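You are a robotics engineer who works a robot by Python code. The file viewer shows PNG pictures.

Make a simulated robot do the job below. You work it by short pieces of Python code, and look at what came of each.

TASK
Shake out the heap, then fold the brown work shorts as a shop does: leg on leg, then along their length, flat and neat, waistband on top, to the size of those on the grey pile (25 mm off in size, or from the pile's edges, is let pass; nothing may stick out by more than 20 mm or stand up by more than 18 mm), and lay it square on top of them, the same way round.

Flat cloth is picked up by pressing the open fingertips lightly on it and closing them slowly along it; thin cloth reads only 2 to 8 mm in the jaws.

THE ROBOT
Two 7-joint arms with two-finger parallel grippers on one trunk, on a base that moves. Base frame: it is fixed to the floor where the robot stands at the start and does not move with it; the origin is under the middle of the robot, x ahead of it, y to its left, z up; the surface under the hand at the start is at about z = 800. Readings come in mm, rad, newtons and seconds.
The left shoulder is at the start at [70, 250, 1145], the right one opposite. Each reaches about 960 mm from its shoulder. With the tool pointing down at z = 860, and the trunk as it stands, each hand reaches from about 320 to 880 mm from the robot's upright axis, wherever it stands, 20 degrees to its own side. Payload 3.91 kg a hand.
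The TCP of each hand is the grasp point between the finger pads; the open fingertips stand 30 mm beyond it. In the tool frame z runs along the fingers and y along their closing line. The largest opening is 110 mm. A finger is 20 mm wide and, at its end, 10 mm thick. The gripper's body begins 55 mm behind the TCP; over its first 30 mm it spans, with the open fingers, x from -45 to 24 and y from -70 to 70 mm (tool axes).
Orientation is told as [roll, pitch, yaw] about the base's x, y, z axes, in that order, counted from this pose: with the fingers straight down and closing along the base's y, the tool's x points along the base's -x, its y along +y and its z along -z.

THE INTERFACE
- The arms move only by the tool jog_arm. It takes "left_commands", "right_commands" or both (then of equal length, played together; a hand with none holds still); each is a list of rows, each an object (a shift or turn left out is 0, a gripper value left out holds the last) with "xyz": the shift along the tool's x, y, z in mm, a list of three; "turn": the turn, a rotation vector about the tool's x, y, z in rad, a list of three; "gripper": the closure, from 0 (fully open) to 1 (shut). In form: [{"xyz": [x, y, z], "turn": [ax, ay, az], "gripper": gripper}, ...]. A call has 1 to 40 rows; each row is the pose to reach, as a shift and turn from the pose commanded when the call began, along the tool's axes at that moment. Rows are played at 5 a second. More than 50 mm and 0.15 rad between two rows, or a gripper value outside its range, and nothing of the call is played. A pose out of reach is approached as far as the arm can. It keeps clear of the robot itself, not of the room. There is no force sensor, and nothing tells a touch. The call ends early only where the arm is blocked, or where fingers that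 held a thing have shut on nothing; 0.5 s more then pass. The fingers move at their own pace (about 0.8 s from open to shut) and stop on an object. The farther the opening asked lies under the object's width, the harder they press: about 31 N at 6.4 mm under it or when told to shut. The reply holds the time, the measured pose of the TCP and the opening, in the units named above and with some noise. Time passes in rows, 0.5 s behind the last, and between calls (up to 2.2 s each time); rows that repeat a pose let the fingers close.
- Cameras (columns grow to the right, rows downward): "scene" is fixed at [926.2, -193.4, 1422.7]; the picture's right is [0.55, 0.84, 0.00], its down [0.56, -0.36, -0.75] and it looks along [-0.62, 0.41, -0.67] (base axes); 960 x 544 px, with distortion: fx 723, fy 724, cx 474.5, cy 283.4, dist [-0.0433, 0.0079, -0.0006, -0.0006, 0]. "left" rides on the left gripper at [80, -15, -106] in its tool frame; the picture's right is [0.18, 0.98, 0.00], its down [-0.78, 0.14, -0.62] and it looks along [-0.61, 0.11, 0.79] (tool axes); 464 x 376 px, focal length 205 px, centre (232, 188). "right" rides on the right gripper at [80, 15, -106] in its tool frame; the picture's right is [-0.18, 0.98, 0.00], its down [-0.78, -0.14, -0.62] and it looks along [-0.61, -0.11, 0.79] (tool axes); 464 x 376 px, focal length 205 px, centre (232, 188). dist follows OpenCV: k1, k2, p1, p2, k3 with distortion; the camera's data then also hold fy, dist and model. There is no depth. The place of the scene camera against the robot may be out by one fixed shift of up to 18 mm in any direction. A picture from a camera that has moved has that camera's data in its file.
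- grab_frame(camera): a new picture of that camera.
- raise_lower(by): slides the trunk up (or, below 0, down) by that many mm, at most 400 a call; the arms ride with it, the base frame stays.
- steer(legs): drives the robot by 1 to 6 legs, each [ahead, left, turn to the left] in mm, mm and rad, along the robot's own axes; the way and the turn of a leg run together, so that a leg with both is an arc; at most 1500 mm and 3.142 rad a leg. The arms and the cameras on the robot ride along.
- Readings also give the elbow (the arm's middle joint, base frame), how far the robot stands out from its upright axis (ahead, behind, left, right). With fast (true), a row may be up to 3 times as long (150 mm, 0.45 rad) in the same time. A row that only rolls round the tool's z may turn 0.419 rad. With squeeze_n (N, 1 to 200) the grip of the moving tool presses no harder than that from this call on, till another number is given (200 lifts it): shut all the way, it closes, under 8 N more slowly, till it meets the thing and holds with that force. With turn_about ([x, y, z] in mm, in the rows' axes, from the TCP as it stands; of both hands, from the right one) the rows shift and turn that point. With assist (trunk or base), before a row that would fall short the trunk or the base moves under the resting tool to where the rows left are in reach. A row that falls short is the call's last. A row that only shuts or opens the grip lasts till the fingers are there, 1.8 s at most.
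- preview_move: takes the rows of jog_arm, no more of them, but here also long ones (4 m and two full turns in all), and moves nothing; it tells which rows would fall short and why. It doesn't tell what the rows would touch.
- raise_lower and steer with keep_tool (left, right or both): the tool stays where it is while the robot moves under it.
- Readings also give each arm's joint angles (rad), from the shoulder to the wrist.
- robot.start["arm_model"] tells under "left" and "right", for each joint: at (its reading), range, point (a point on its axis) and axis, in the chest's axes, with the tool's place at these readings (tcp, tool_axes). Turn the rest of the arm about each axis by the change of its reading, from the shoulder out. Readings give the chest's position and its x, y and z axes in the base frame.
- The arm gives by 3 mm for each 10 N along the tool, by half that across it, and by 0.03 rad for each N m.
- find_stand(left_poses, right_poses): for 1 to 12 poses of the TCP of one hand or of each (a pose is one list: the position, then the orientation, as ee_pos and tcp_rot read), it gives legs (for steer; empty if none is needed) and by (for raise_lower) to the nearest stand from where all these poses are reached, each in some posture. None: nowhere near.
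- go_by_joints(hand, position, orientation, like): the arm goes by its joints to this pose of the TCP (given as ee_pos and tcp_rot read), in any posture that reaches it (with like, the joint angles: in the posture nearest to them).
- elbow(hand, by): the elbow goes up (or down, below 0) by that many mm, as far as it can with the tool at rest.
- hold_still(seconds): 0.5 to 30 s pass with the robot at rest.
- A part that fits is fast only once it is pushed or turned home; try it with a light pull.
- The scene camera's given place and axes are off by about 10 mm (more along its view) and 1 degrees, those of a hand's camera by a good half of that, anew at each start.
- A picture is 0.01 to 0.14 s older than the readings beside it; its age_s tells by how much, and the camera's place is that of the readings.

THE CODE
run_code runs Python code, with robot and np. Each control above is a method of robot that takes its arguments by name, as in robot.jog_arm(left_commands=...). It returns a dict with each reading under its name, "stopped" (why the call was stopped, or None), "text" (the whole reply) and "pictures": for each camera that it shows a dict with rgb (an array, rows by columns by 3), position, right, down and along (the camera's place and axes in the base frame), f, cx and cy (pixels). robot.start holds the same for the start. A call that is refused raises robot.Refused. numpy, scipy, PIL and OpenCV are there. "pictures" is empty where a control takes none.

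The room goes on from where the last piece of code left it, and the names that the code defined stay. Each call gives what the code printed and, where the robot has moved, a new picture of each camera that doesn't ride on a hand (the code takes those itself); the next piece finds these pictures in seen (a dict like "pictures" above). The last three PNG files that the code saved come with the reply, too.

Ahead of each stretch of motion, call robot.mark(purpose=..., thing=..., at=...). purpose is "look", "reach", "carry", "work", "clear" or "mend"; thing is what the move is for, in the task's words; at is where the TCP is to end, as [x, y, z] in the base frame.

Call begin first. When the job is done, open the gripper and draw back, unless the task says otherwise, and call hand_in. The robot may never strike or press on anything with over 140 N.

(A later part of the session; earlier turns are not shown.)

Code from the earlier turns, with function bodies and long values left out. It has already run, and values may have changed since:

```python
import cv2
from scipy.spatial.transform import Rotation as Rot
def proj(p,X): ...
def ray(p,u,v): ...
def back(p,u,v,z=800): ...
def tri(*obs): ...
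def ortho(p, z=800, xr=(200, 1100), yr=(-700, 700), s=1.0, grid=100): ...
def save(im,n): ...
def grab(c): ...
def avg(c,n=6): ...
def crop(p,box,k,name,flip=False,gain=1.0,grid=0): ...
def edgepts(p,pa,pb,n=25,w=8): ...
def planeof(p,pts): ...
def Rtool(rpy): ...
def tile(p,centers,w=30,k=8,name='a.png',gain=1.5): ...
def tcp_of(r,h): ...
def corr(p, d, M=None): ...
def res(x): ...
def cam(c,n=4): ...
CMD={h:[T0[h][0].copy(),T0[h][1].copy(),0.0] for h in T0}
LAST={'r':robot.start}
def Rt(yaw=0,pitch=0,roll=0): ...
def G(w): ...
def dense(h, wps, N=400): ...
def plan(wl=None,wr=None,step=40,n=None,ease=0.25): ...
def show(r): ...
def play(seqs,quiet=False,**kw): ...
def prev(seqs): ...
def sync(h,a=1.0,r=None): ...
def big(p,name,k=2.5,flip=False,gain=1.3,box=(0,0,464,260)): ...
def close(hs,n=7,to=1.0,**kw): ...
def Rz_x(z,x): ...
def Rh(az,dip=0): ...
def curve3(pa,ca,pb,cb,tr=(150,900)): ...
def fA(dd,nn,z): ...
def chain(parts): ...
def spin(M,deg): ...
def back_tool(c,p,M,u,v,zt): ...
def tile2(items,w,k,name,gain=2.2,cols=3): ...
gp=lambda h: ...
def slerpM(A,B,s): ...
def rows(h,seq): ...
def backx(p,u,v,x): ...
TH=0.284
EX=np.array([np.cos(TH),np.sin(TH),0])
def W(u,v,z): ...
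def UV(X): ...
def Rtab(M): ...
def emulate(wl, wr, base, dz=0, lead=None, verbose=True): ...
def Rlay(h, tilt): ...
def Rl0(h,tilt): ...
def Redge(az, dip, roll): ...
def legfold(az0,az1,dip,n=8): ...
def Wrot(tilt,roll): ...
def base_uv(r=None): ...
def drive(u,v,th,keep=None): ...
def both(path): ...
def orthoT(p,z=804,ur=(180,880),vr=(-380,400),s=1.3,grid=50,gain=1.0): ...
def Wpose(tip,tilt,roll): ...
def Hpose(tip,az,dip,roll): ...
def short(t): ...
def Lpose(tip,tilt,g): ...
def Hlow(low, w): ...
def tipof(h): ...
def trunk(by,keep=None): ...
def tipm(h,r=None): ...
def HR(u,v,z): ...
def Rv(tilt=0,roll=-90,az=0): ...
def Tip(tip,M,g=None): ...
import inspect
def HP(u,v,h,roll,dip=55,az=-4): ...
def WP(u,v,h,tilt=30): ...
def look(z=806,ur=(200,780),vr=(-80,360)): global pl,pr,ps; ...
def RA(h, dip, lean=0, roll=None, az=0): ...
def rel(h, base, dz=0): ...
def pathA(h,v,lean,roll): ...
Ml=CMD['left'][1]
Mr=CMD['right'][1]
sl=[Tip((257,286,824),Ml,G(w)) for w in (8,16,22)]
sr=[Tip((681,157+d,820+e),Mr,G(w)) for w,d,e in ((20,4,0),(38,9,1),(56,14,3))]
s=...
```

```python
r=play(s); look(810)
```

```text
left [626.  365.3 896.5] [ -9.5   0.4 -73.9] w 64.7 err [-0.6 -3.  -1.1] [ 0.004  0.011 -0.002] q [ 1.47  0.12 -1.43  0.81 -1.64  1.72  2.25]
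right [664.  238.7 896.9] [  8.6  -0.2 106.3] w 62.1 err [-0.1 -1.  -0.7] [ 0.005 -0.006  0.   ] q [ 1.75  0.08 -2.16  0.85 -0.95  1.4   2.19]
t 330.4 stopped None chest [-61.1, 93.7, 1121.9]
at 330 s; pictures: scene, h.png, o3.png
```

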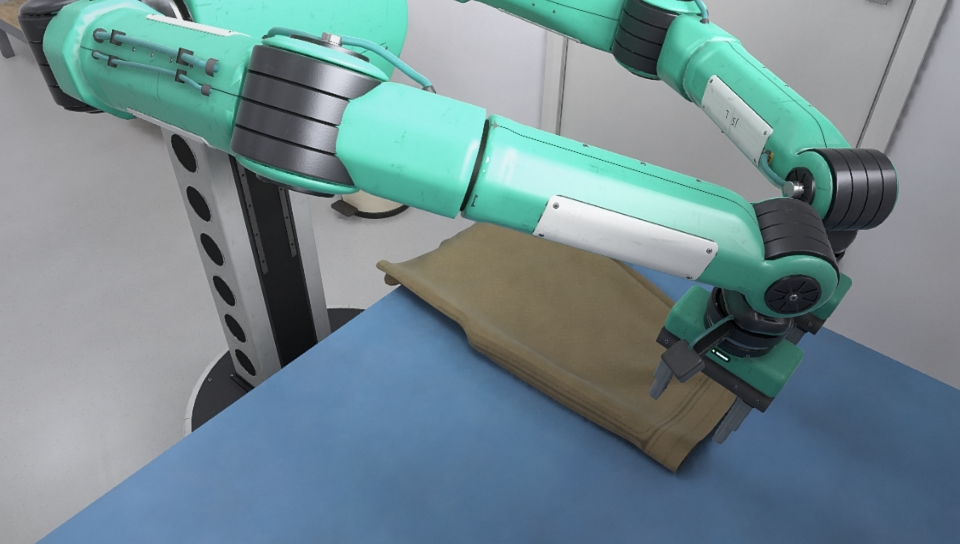

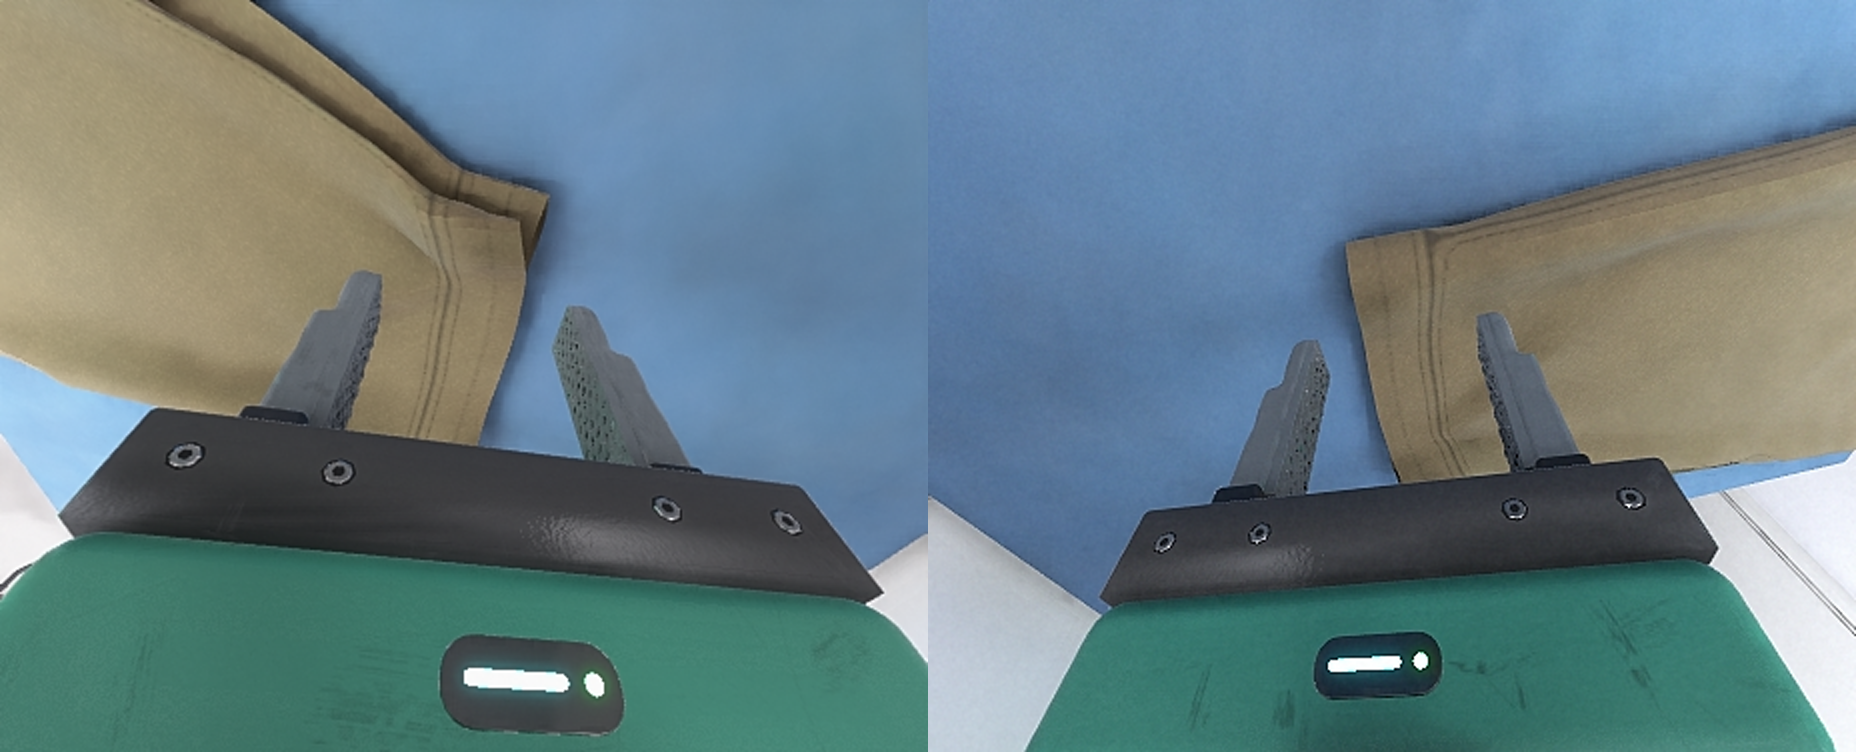

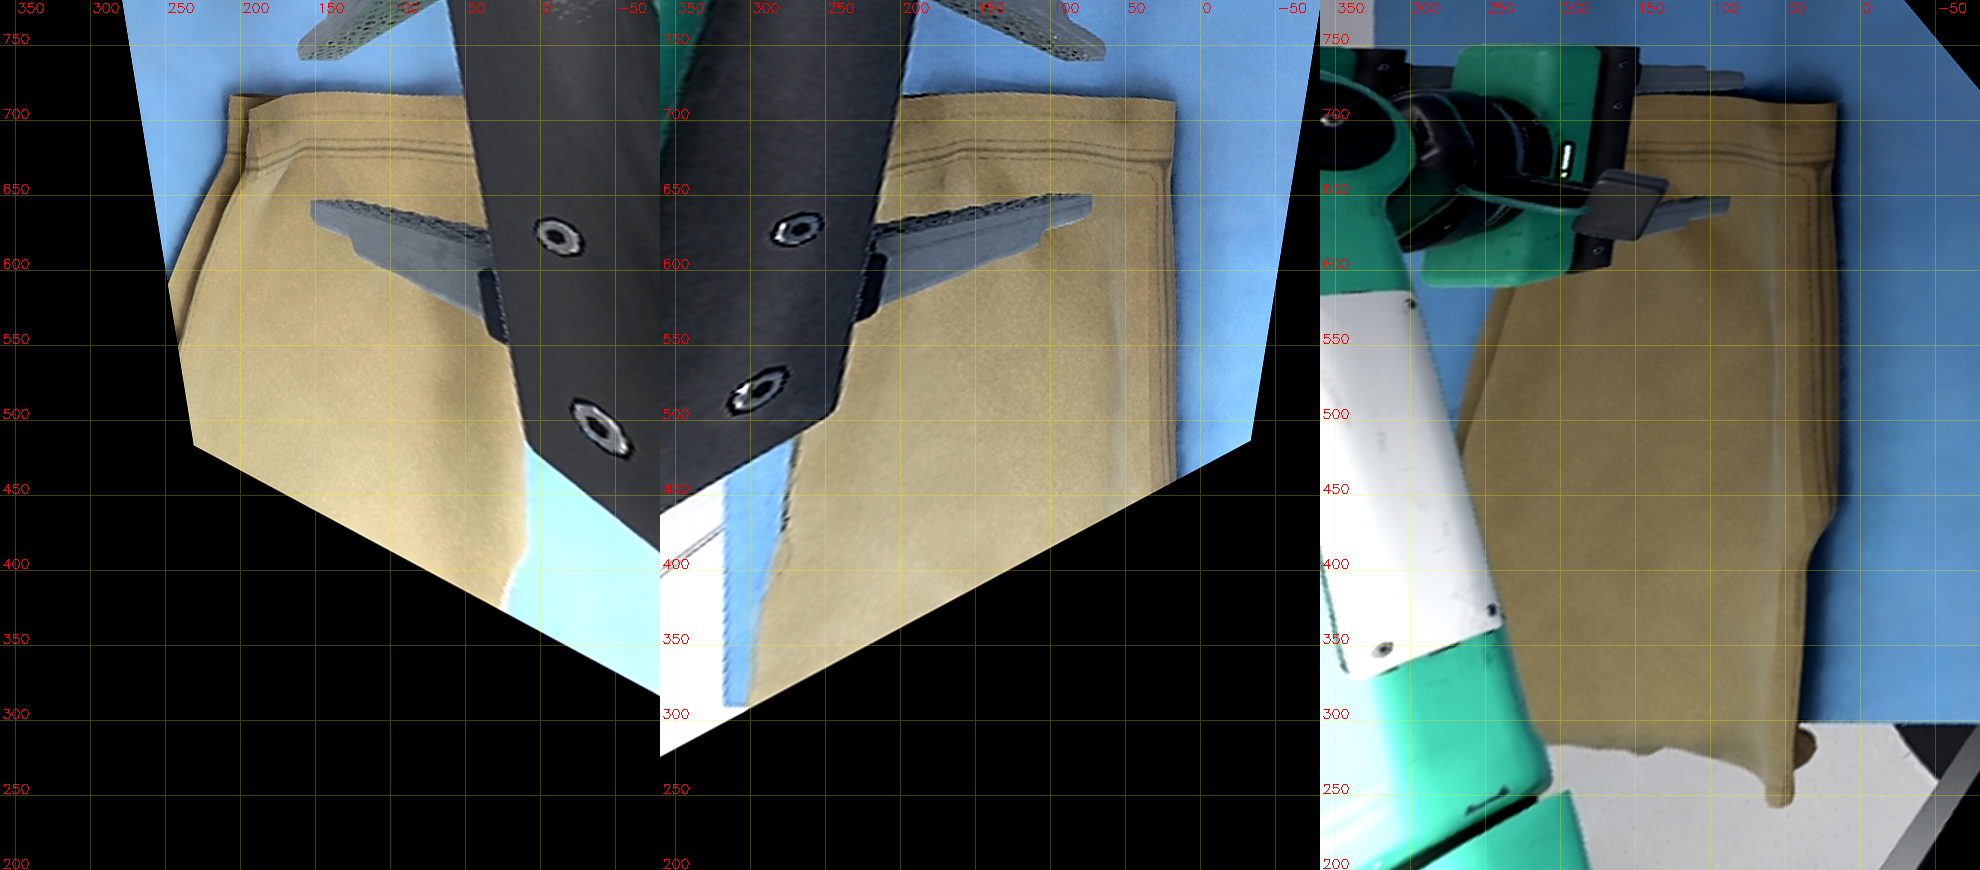

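```python
ML=RA('left',101,0); MR=RA('right',101,0)
s=plan(wl=[Tip((702,183,835),ML,G(55)),Tip((701,184,808),ML,G(55))],wr=[Tip((701,46,835),MR,G(55)),Tip((700.5,46,807),MR,G(55))],step=14)
r=play(s); print(tipm('left'),tipm('right')); look(810)
```

```text
left [625.9 372.2 836.1] [-11.4   0.3 -73.9] w 55.7 err [-1.  -2.5 -1.3] [ 0.003  0.008 -0.003] q [ 1.4   0.09 -1.45  0.7  -1.66  1.67  2.18]
right [665.5 241.5 838.9] [ 10.4  -0.2 106.2] w 55.5 err [ 0.5 -0.5  2.5] [ 0.007 -0.008 -0.002] q [ 1.64  0.04 -2.17  0.73 -0.96  1.39  2.14]
t 332.0 stopped None chest [-62.3, 93.8, 1122.1]
[699.187 182.081 806.692] [701.08   45.482 809.396]
at 332 s; pictures: scene, h.png, o3.png
```

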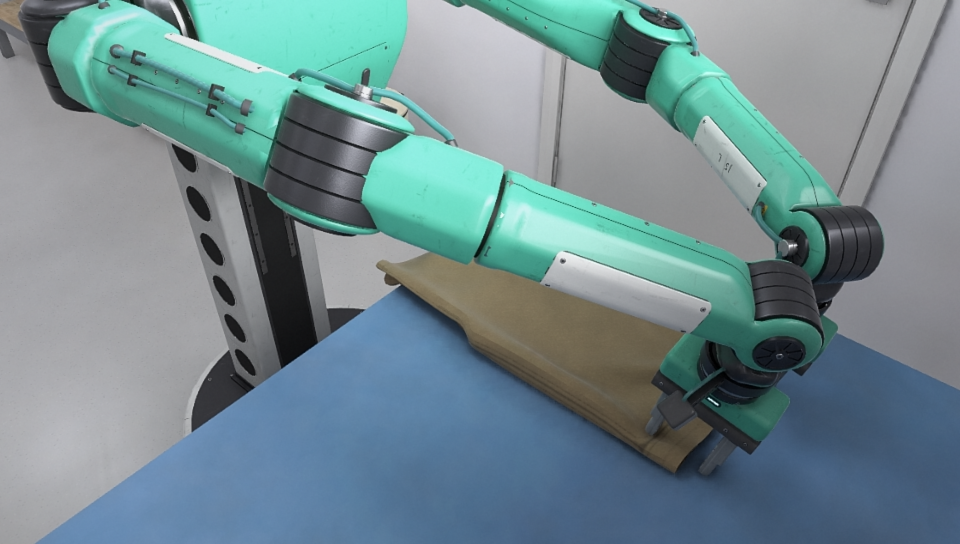

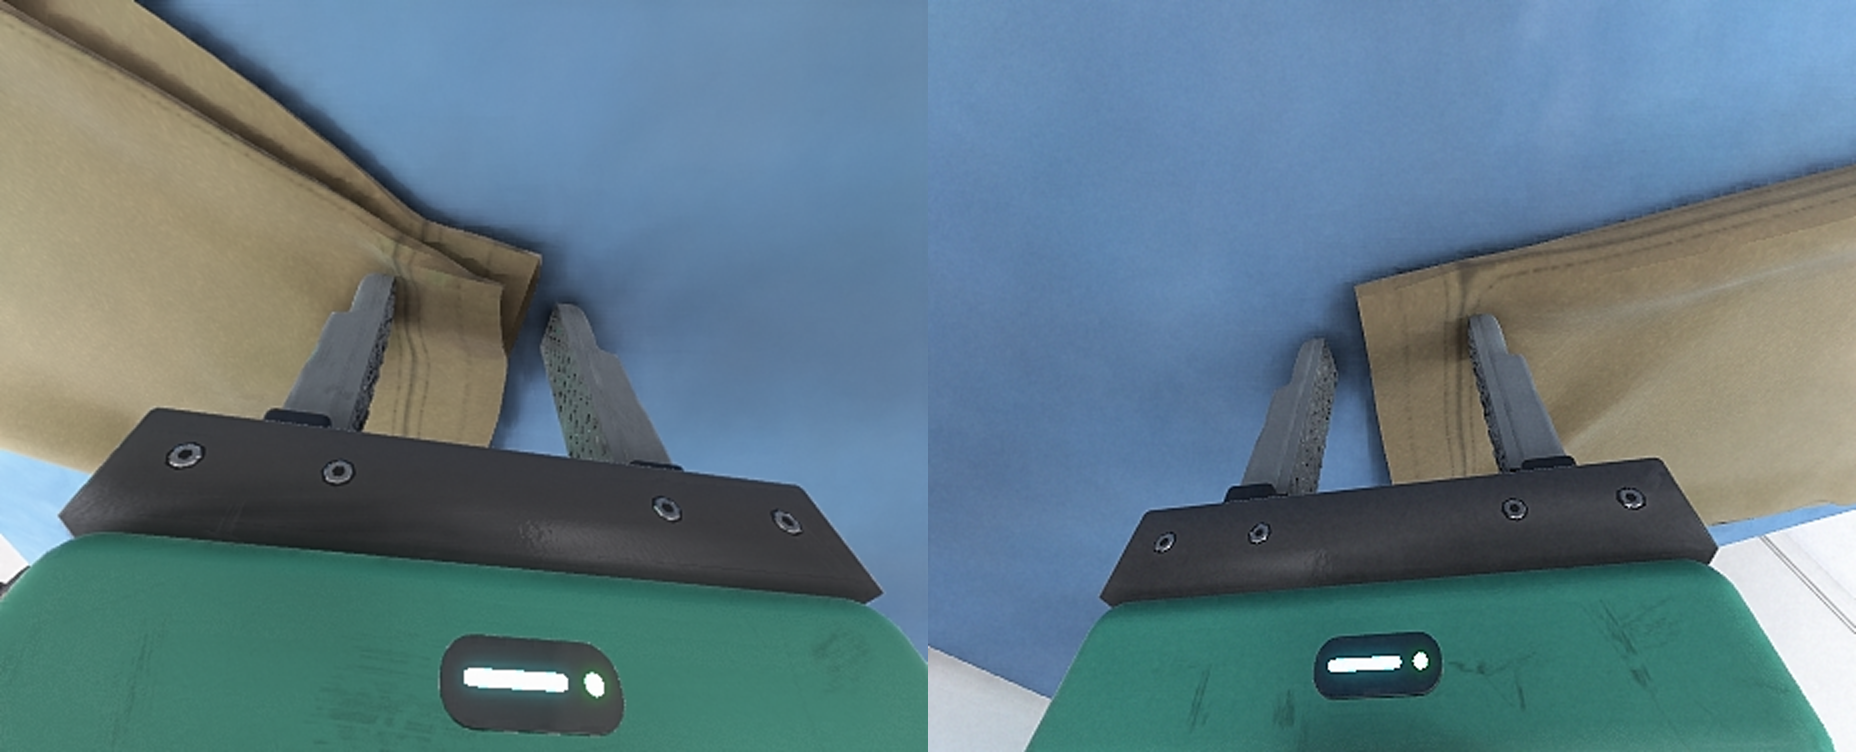

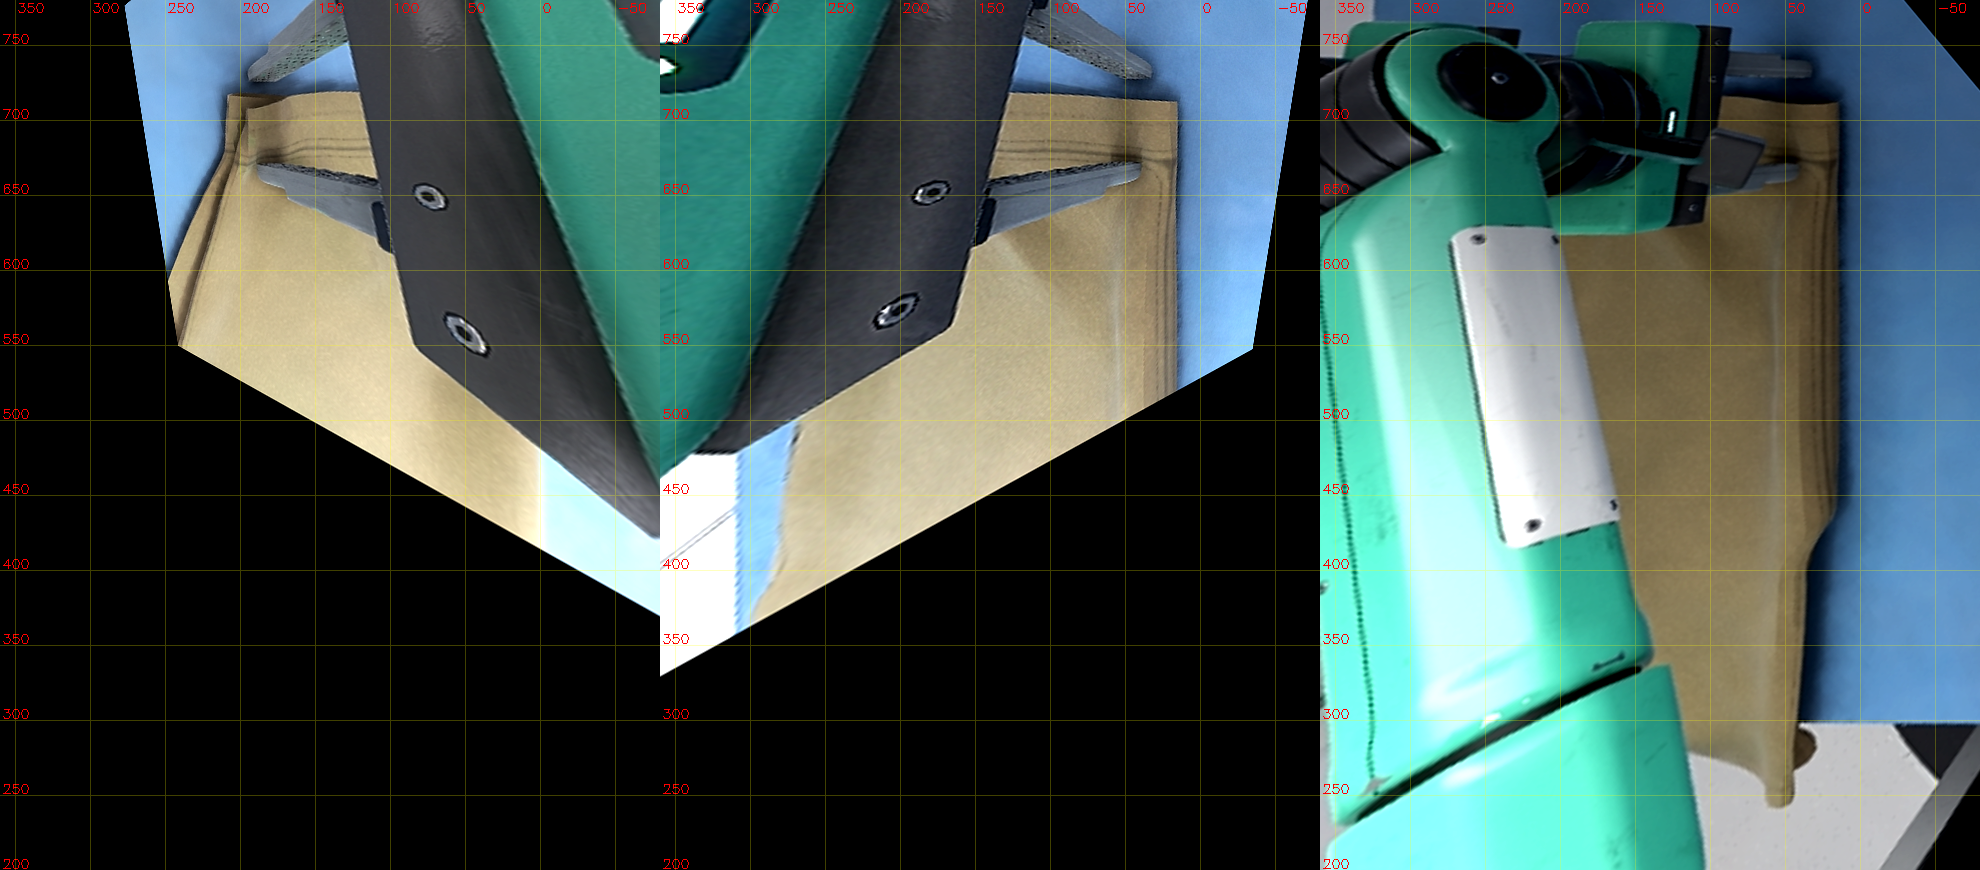

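```python
r=play({'left':[Tip((701.5,184,805),ML,G(55)),Tip((701.5,184,802.5),ML,G(55))]}); print(tipm('left'),tipm('right'))
pl=cam('left',4); pr=cam('right',4)
a=cv2.resize(pl['rgb'][90:230,130:330],None,fx=5,fy=5,interpolation=cv2.INTER_CUBIC); b=cv2.resize(pr['rgb'][100:240,140:340],None,fx=5,fy=5,interpolation=cv2.INTER_CUBIC)
save(np.hstack([a,b]),'h.png')
```

```text
left [626.  372.3 835.6] [-10.9   0.2 -73.9] w 55.0 err [-1.3 -2.5  3.7] [ 0.003 -0.001 -0.003] q [ 1.39  0.09 -1.45  0.71 -1.66  1.66  2.18]
right [665.3 241.5 838.9] [ 10.2  -0.1 106.1] w 55.7 err [ 0.3 -0.5  2.5] [ 0.006 -0.013 -0.003] q [ 1.64  0.04 -2.17  0.73 -0.96  1.39  2.14]
t 332.8 stopped None chest [-63.4, 93.4, 1122.0]
[699.576 182.089 806.14 ] [701.006  45.484 809.374]
at 333 s; pictures: scene, h.png
```

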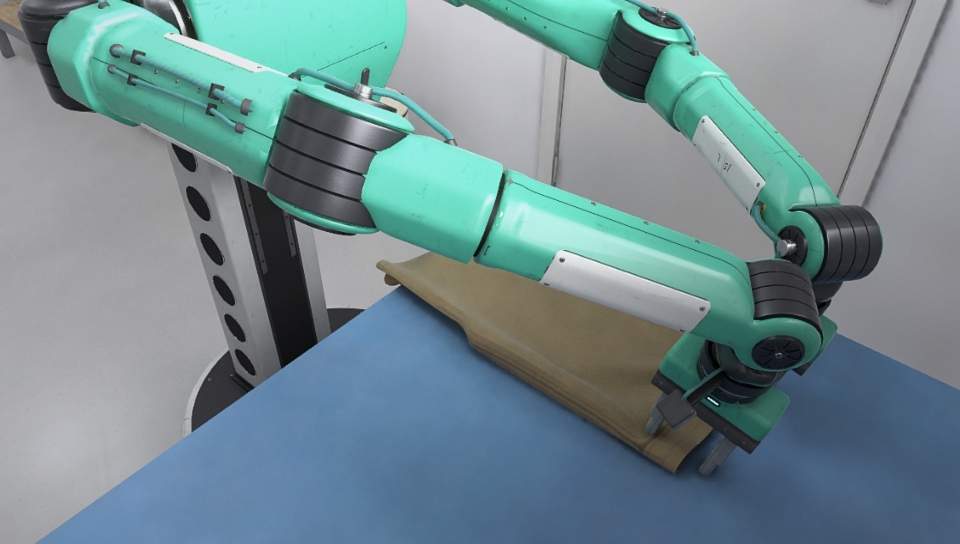

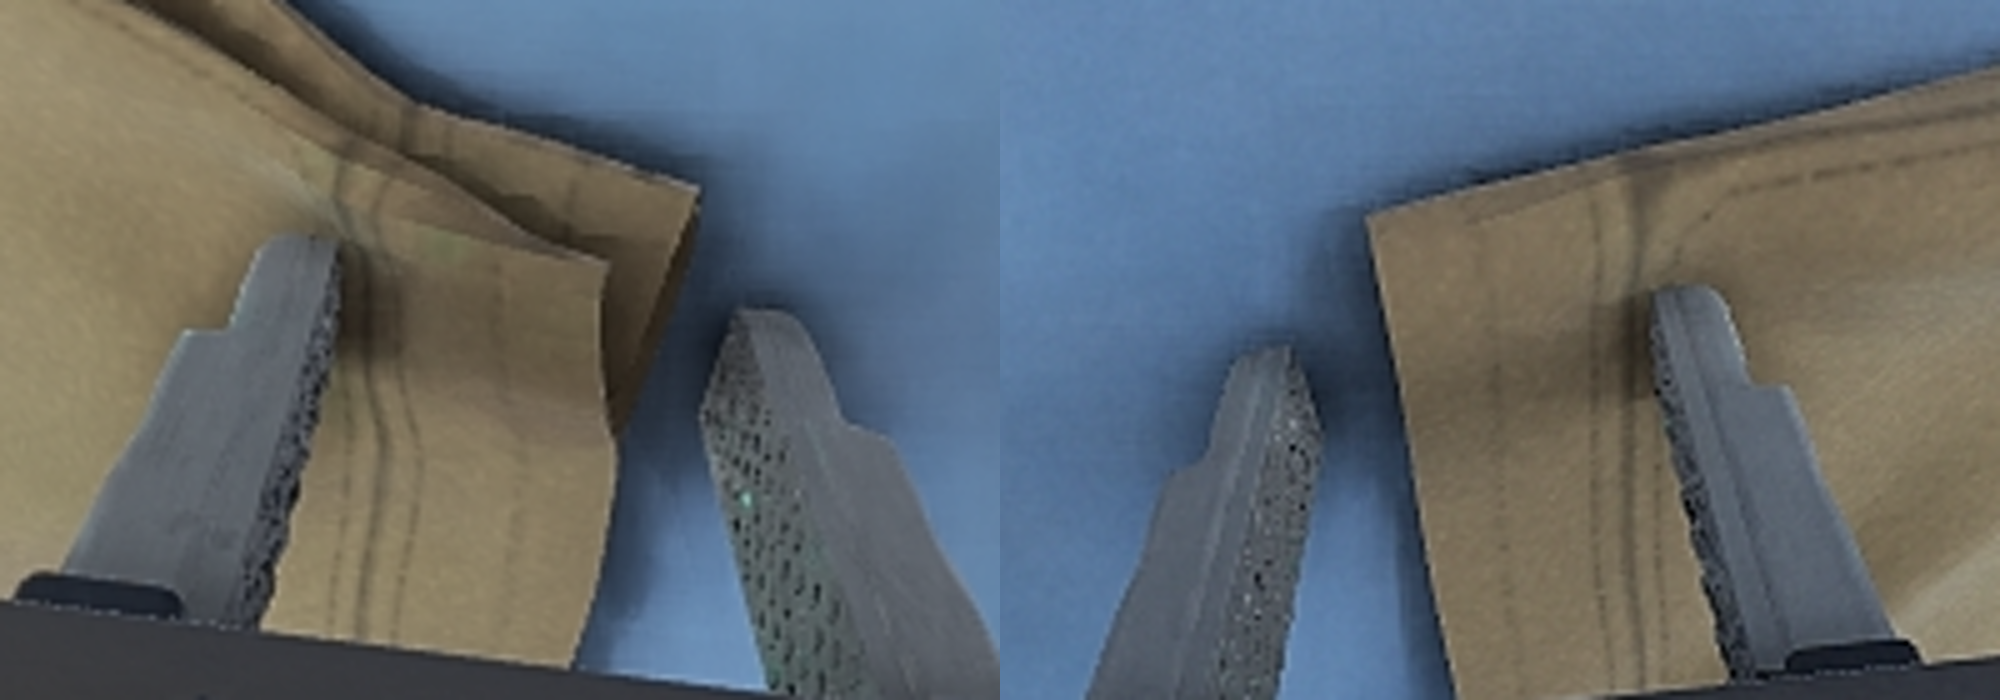

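```python
n=10; sl=[]; sr=[]
for i in range(1,n+1):
    w=55*(1-i/n); we=max(w,10); du=-(55-we)/2*0.98
    dz=-(55-we)/2*0.19 if we>=35 else -1.9+(35-we)/2*0.19
    sl.append(Tip((701.5+du,184,803+dz),ML,G(w))); sr.append(Tip((700.5+du,46,806.7+dz),MR,G(w)))
sl.append(sl[-1]); sr.append(sr[-1])
r=play({'left':sl,'right':sr}); print(tipm('left'),tipm('right'))
def hands(k=5):
    global pl,pr
    pl=cam('left',4); pr=cam('right',4)
    a=cv2.resize(pl['rgb'][80:240,130:330],None,fx=k,fy=k,interpolation=cv2.INTER_CUBIC); b=cv2.resize(pr['rgb'][90:250,140:340],None,fx=k,fy=k,interpolation=cv2.INTER_CUBIC)
    save(np.hstack([a,b]),'h.png')
hands(); ps=cam('scene',4); crop(ps,(590,340,810,500),5,'c.png',gain=1.5)
```

```text
left [605.5 365.9 833.9] [-11.5   0.3 -74. ] w 10.1 err [-0.7 -2.7  1. ] [ 0.002  0.01  -0.005] q [ 1.38  0.15 -1.45  0.86 -1.65  1.67  2.26]
right [643.4 236.5 839.2] [ 10.7  -0.5 106.2] w 6.7 err [-0.5  0.6  2.6] [ 0.01  -0.002 -0.002] q [ 1.68  0.09 -2.17  0.88 -0.96  1.34  2.21]
t 340.3 stopped None chest [-62.6, 93.7, 1122.2]
[677.781 181.761 804.504] [678.317  47.023 809.724]
at 340 s; pictures: scene, h.png, c.png
```

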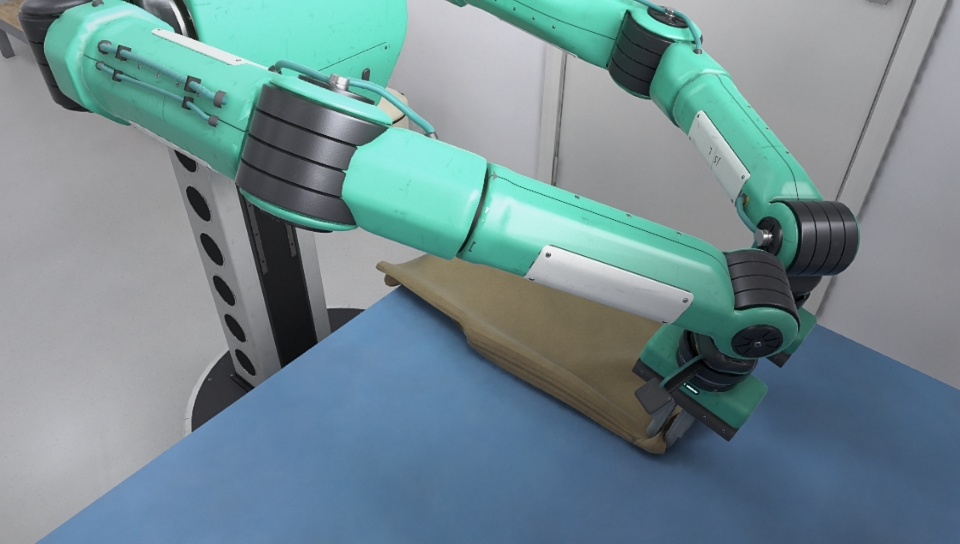

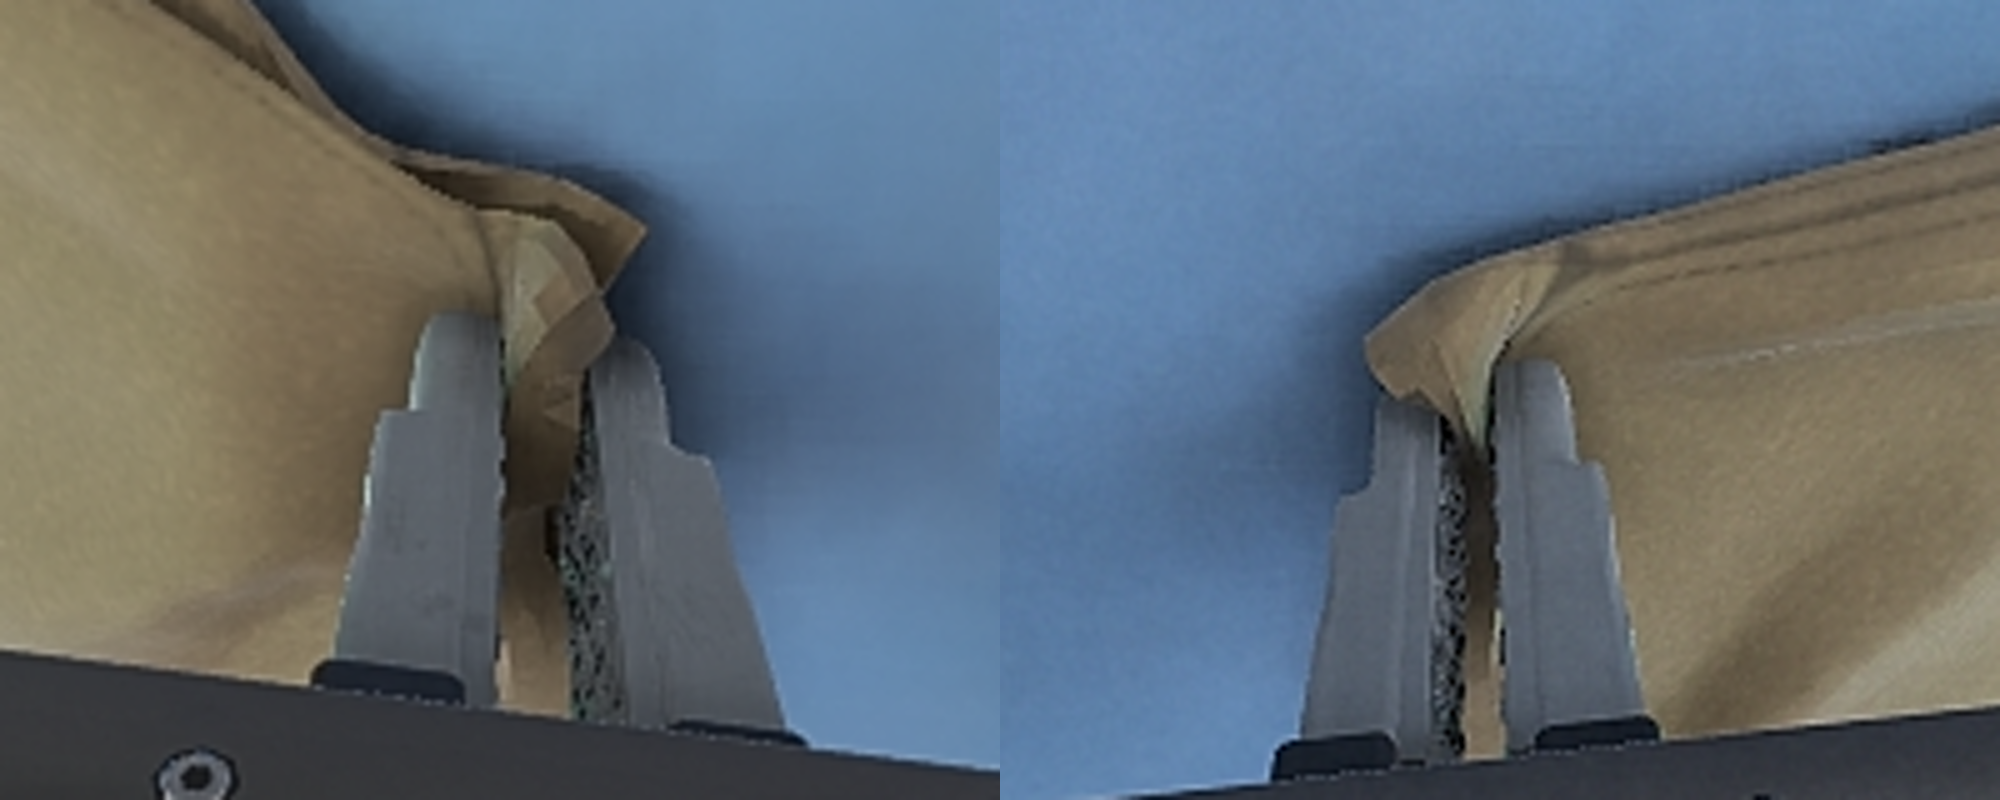

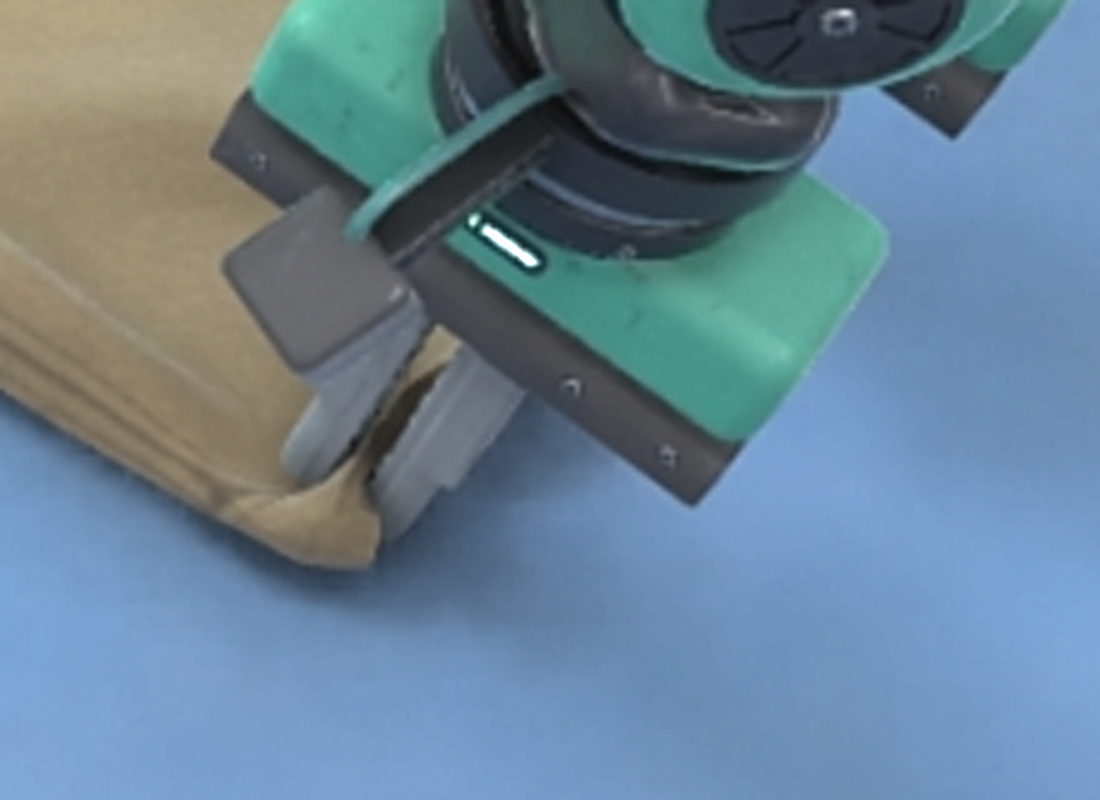

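```python
def AW(u,h,dip,dv=0,g=1.0):
    return (Tip((u+1,184+dv,800+h-2),RA('left',dip,0),g), Tip((u,46+dv,800+h+1),RA('right',dip,0),g))
def planA(pts,step=25,**kw):
    w=[AW(*p) for p in pts]; return plan(wl=[x[0] for x in w],wr=[x[1] for x in w],step=step,**kw)
robot.mark(purpose="work",thing="brown work shorts, fold along their length",at=[float(x) for x in AW(420,25,75)[0][0]])
r=play(planA([(678,35,100),(684,85,98)],step=16)); print(tipm('left'),tipm('right'))
look(810); crop(ps,(520,230,800,480),4,'c.png',gain=1.5)
```

```text
left [609.6 366.8 911.5] [ -8.4   0.5 -74. ] w 9.6 err [-0.4 -2.9 -1.2] [ 0.007  0.01  -0.004] q [ 1.48  0.19 -1.42  0.95 -1.63  1.73  2.32]
right [647.  236.6 915.3] [  8.1   0.  106.3] w 4.7 err [-0.7 -0.4 -0.4] [-0.     0.001  0.   ] q [ 1.8   0.12 -2.14  0.96 -0.96  1.39  2.25]
t 342.2 stopped None chest [-61.3, 93.8, 1121.9]
[683.564 181.584 881.825] [683.161  45.834 885.598]
at 342 s; pictures: scene, h.png, o3.png, c.png
```

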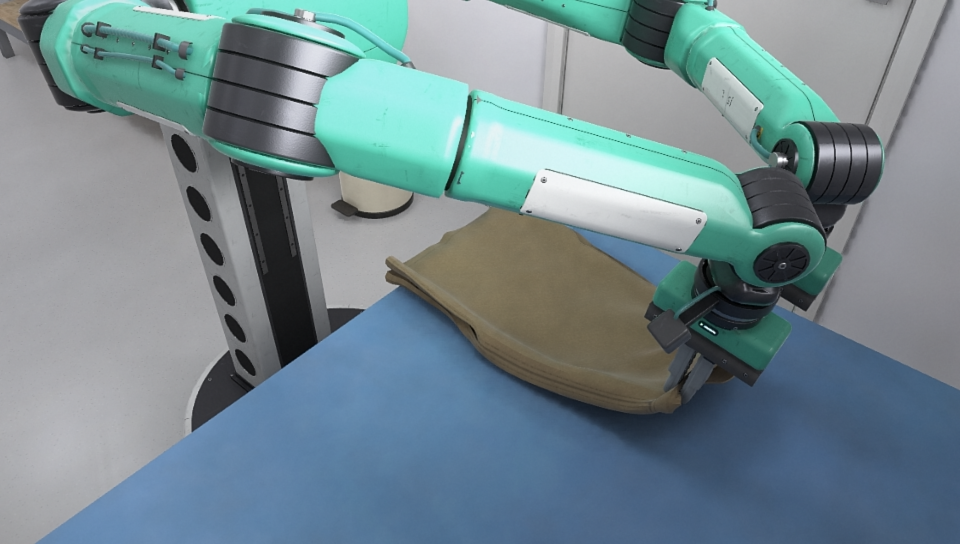

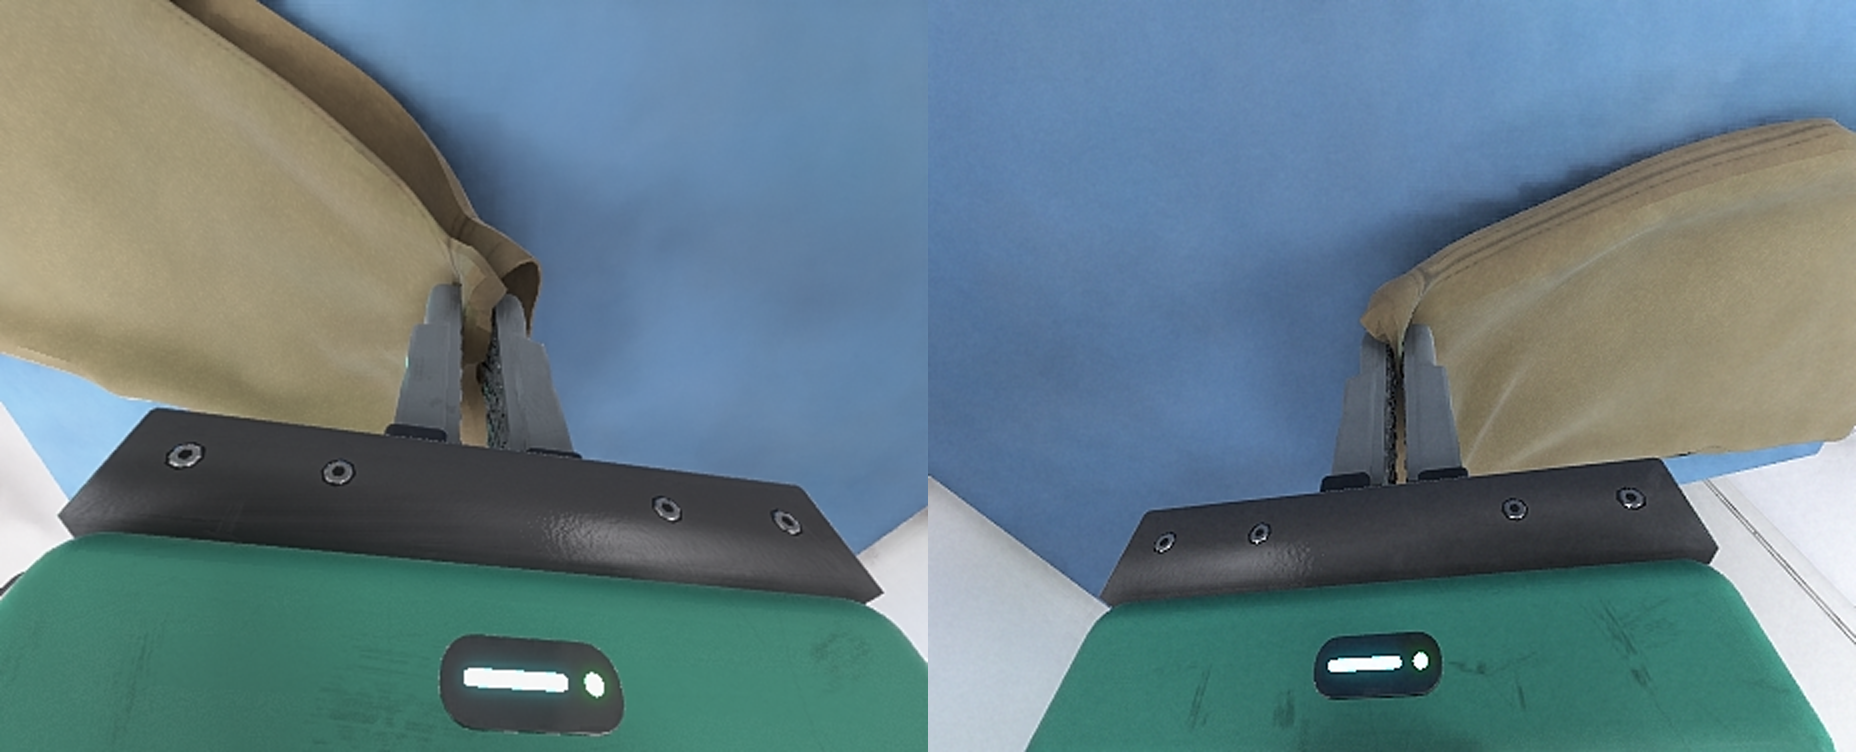

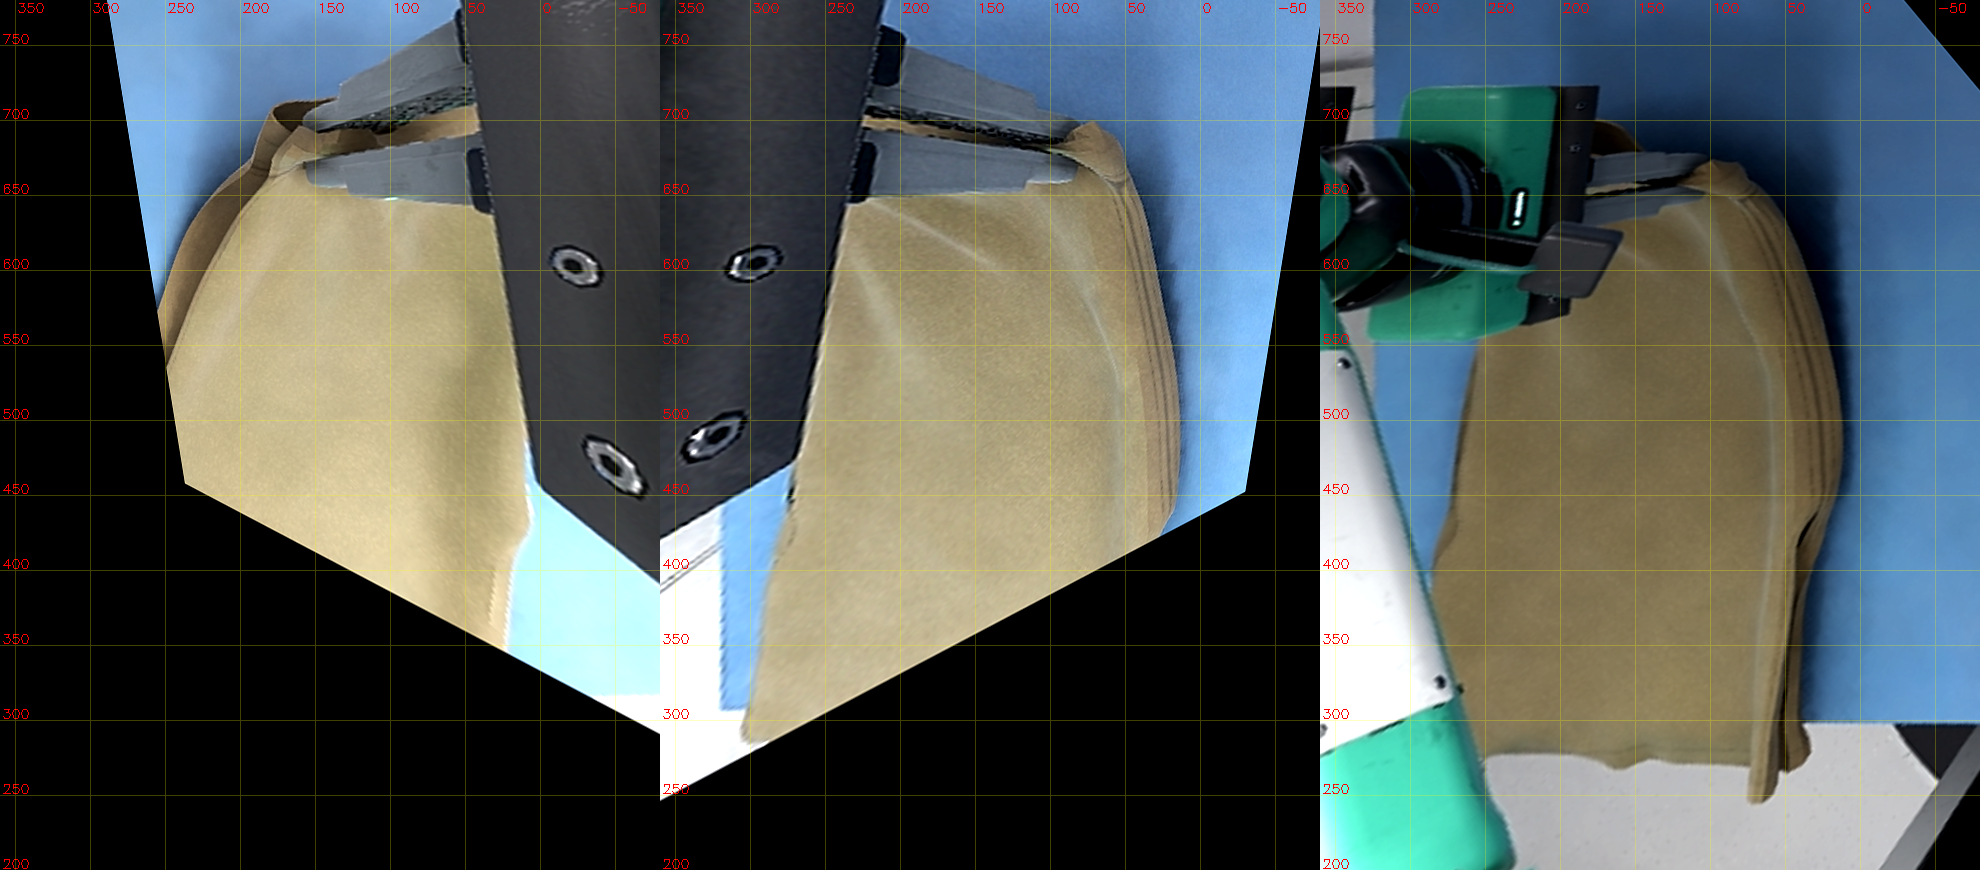

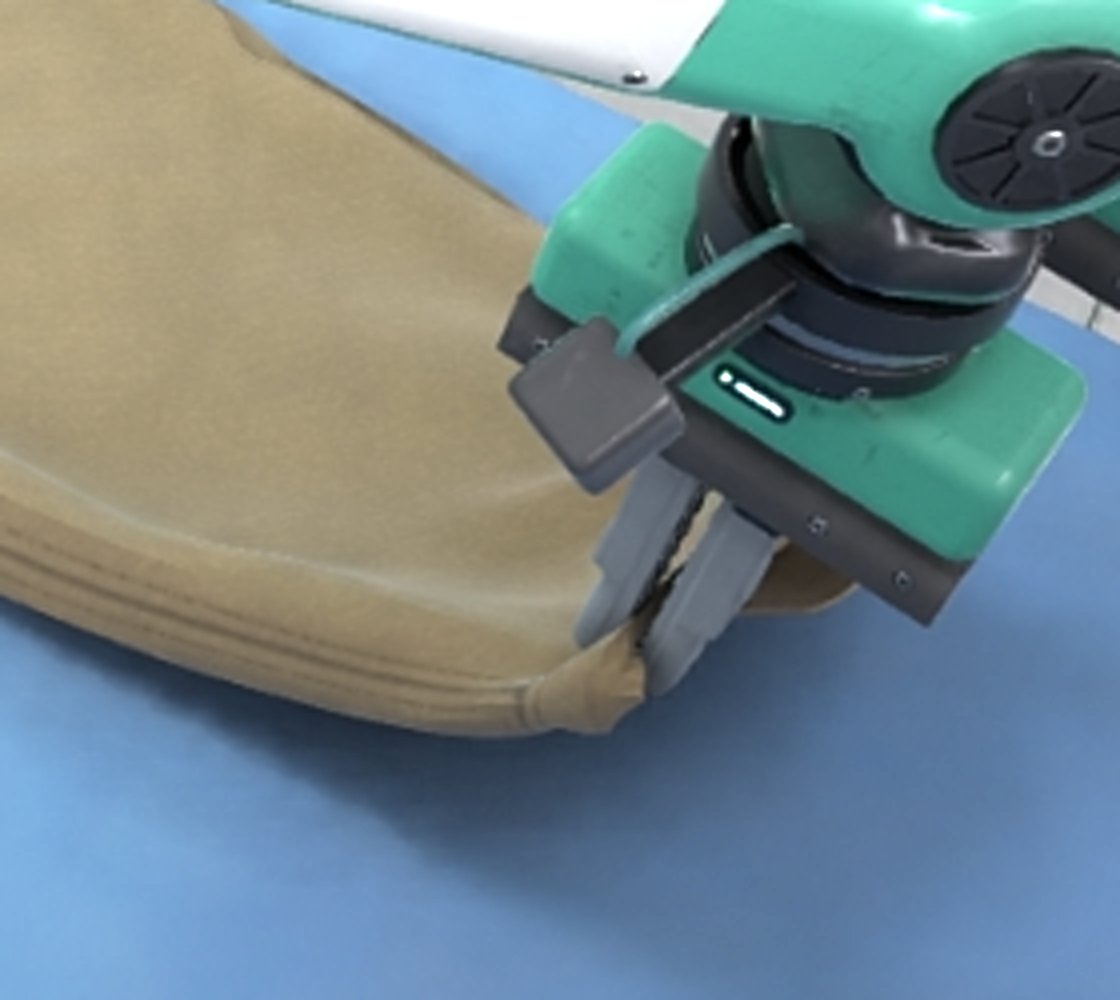

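```python
s=planA([(725,125,94),(772,165,88)],step=16); prev(s)
r=play(s); print(tipm('left'),tipm('right'))
look(808,(280,860))
```

```text
every row is in reach
left [689.9 389.4 991.8] [  1.8   0.3 -73.9] w 9.5 err [ 0.4 -3.5 -1.2] [ 0.004  0.005 -0.003] q [ 1.62  0.01 -1.43  0.53 -1.69  1.66  2.08]
right [726.1 259.4 996.6] [ -2.2   0.  106.2] w 4.7 err [-1.1 -0.8  0.6] [ 0.001 -0.003 -0.001] q [ 1.81 -0.01 -2.12  0.57 -1.    1.46  2.08]
t 345.5 stopped None chest [-61.0, 93.8, 1121.9]
[772.304 180.64  961.815] [770.837  45.557 966.622]
at 346 s; pictures: scene, h.png, o3.png
```

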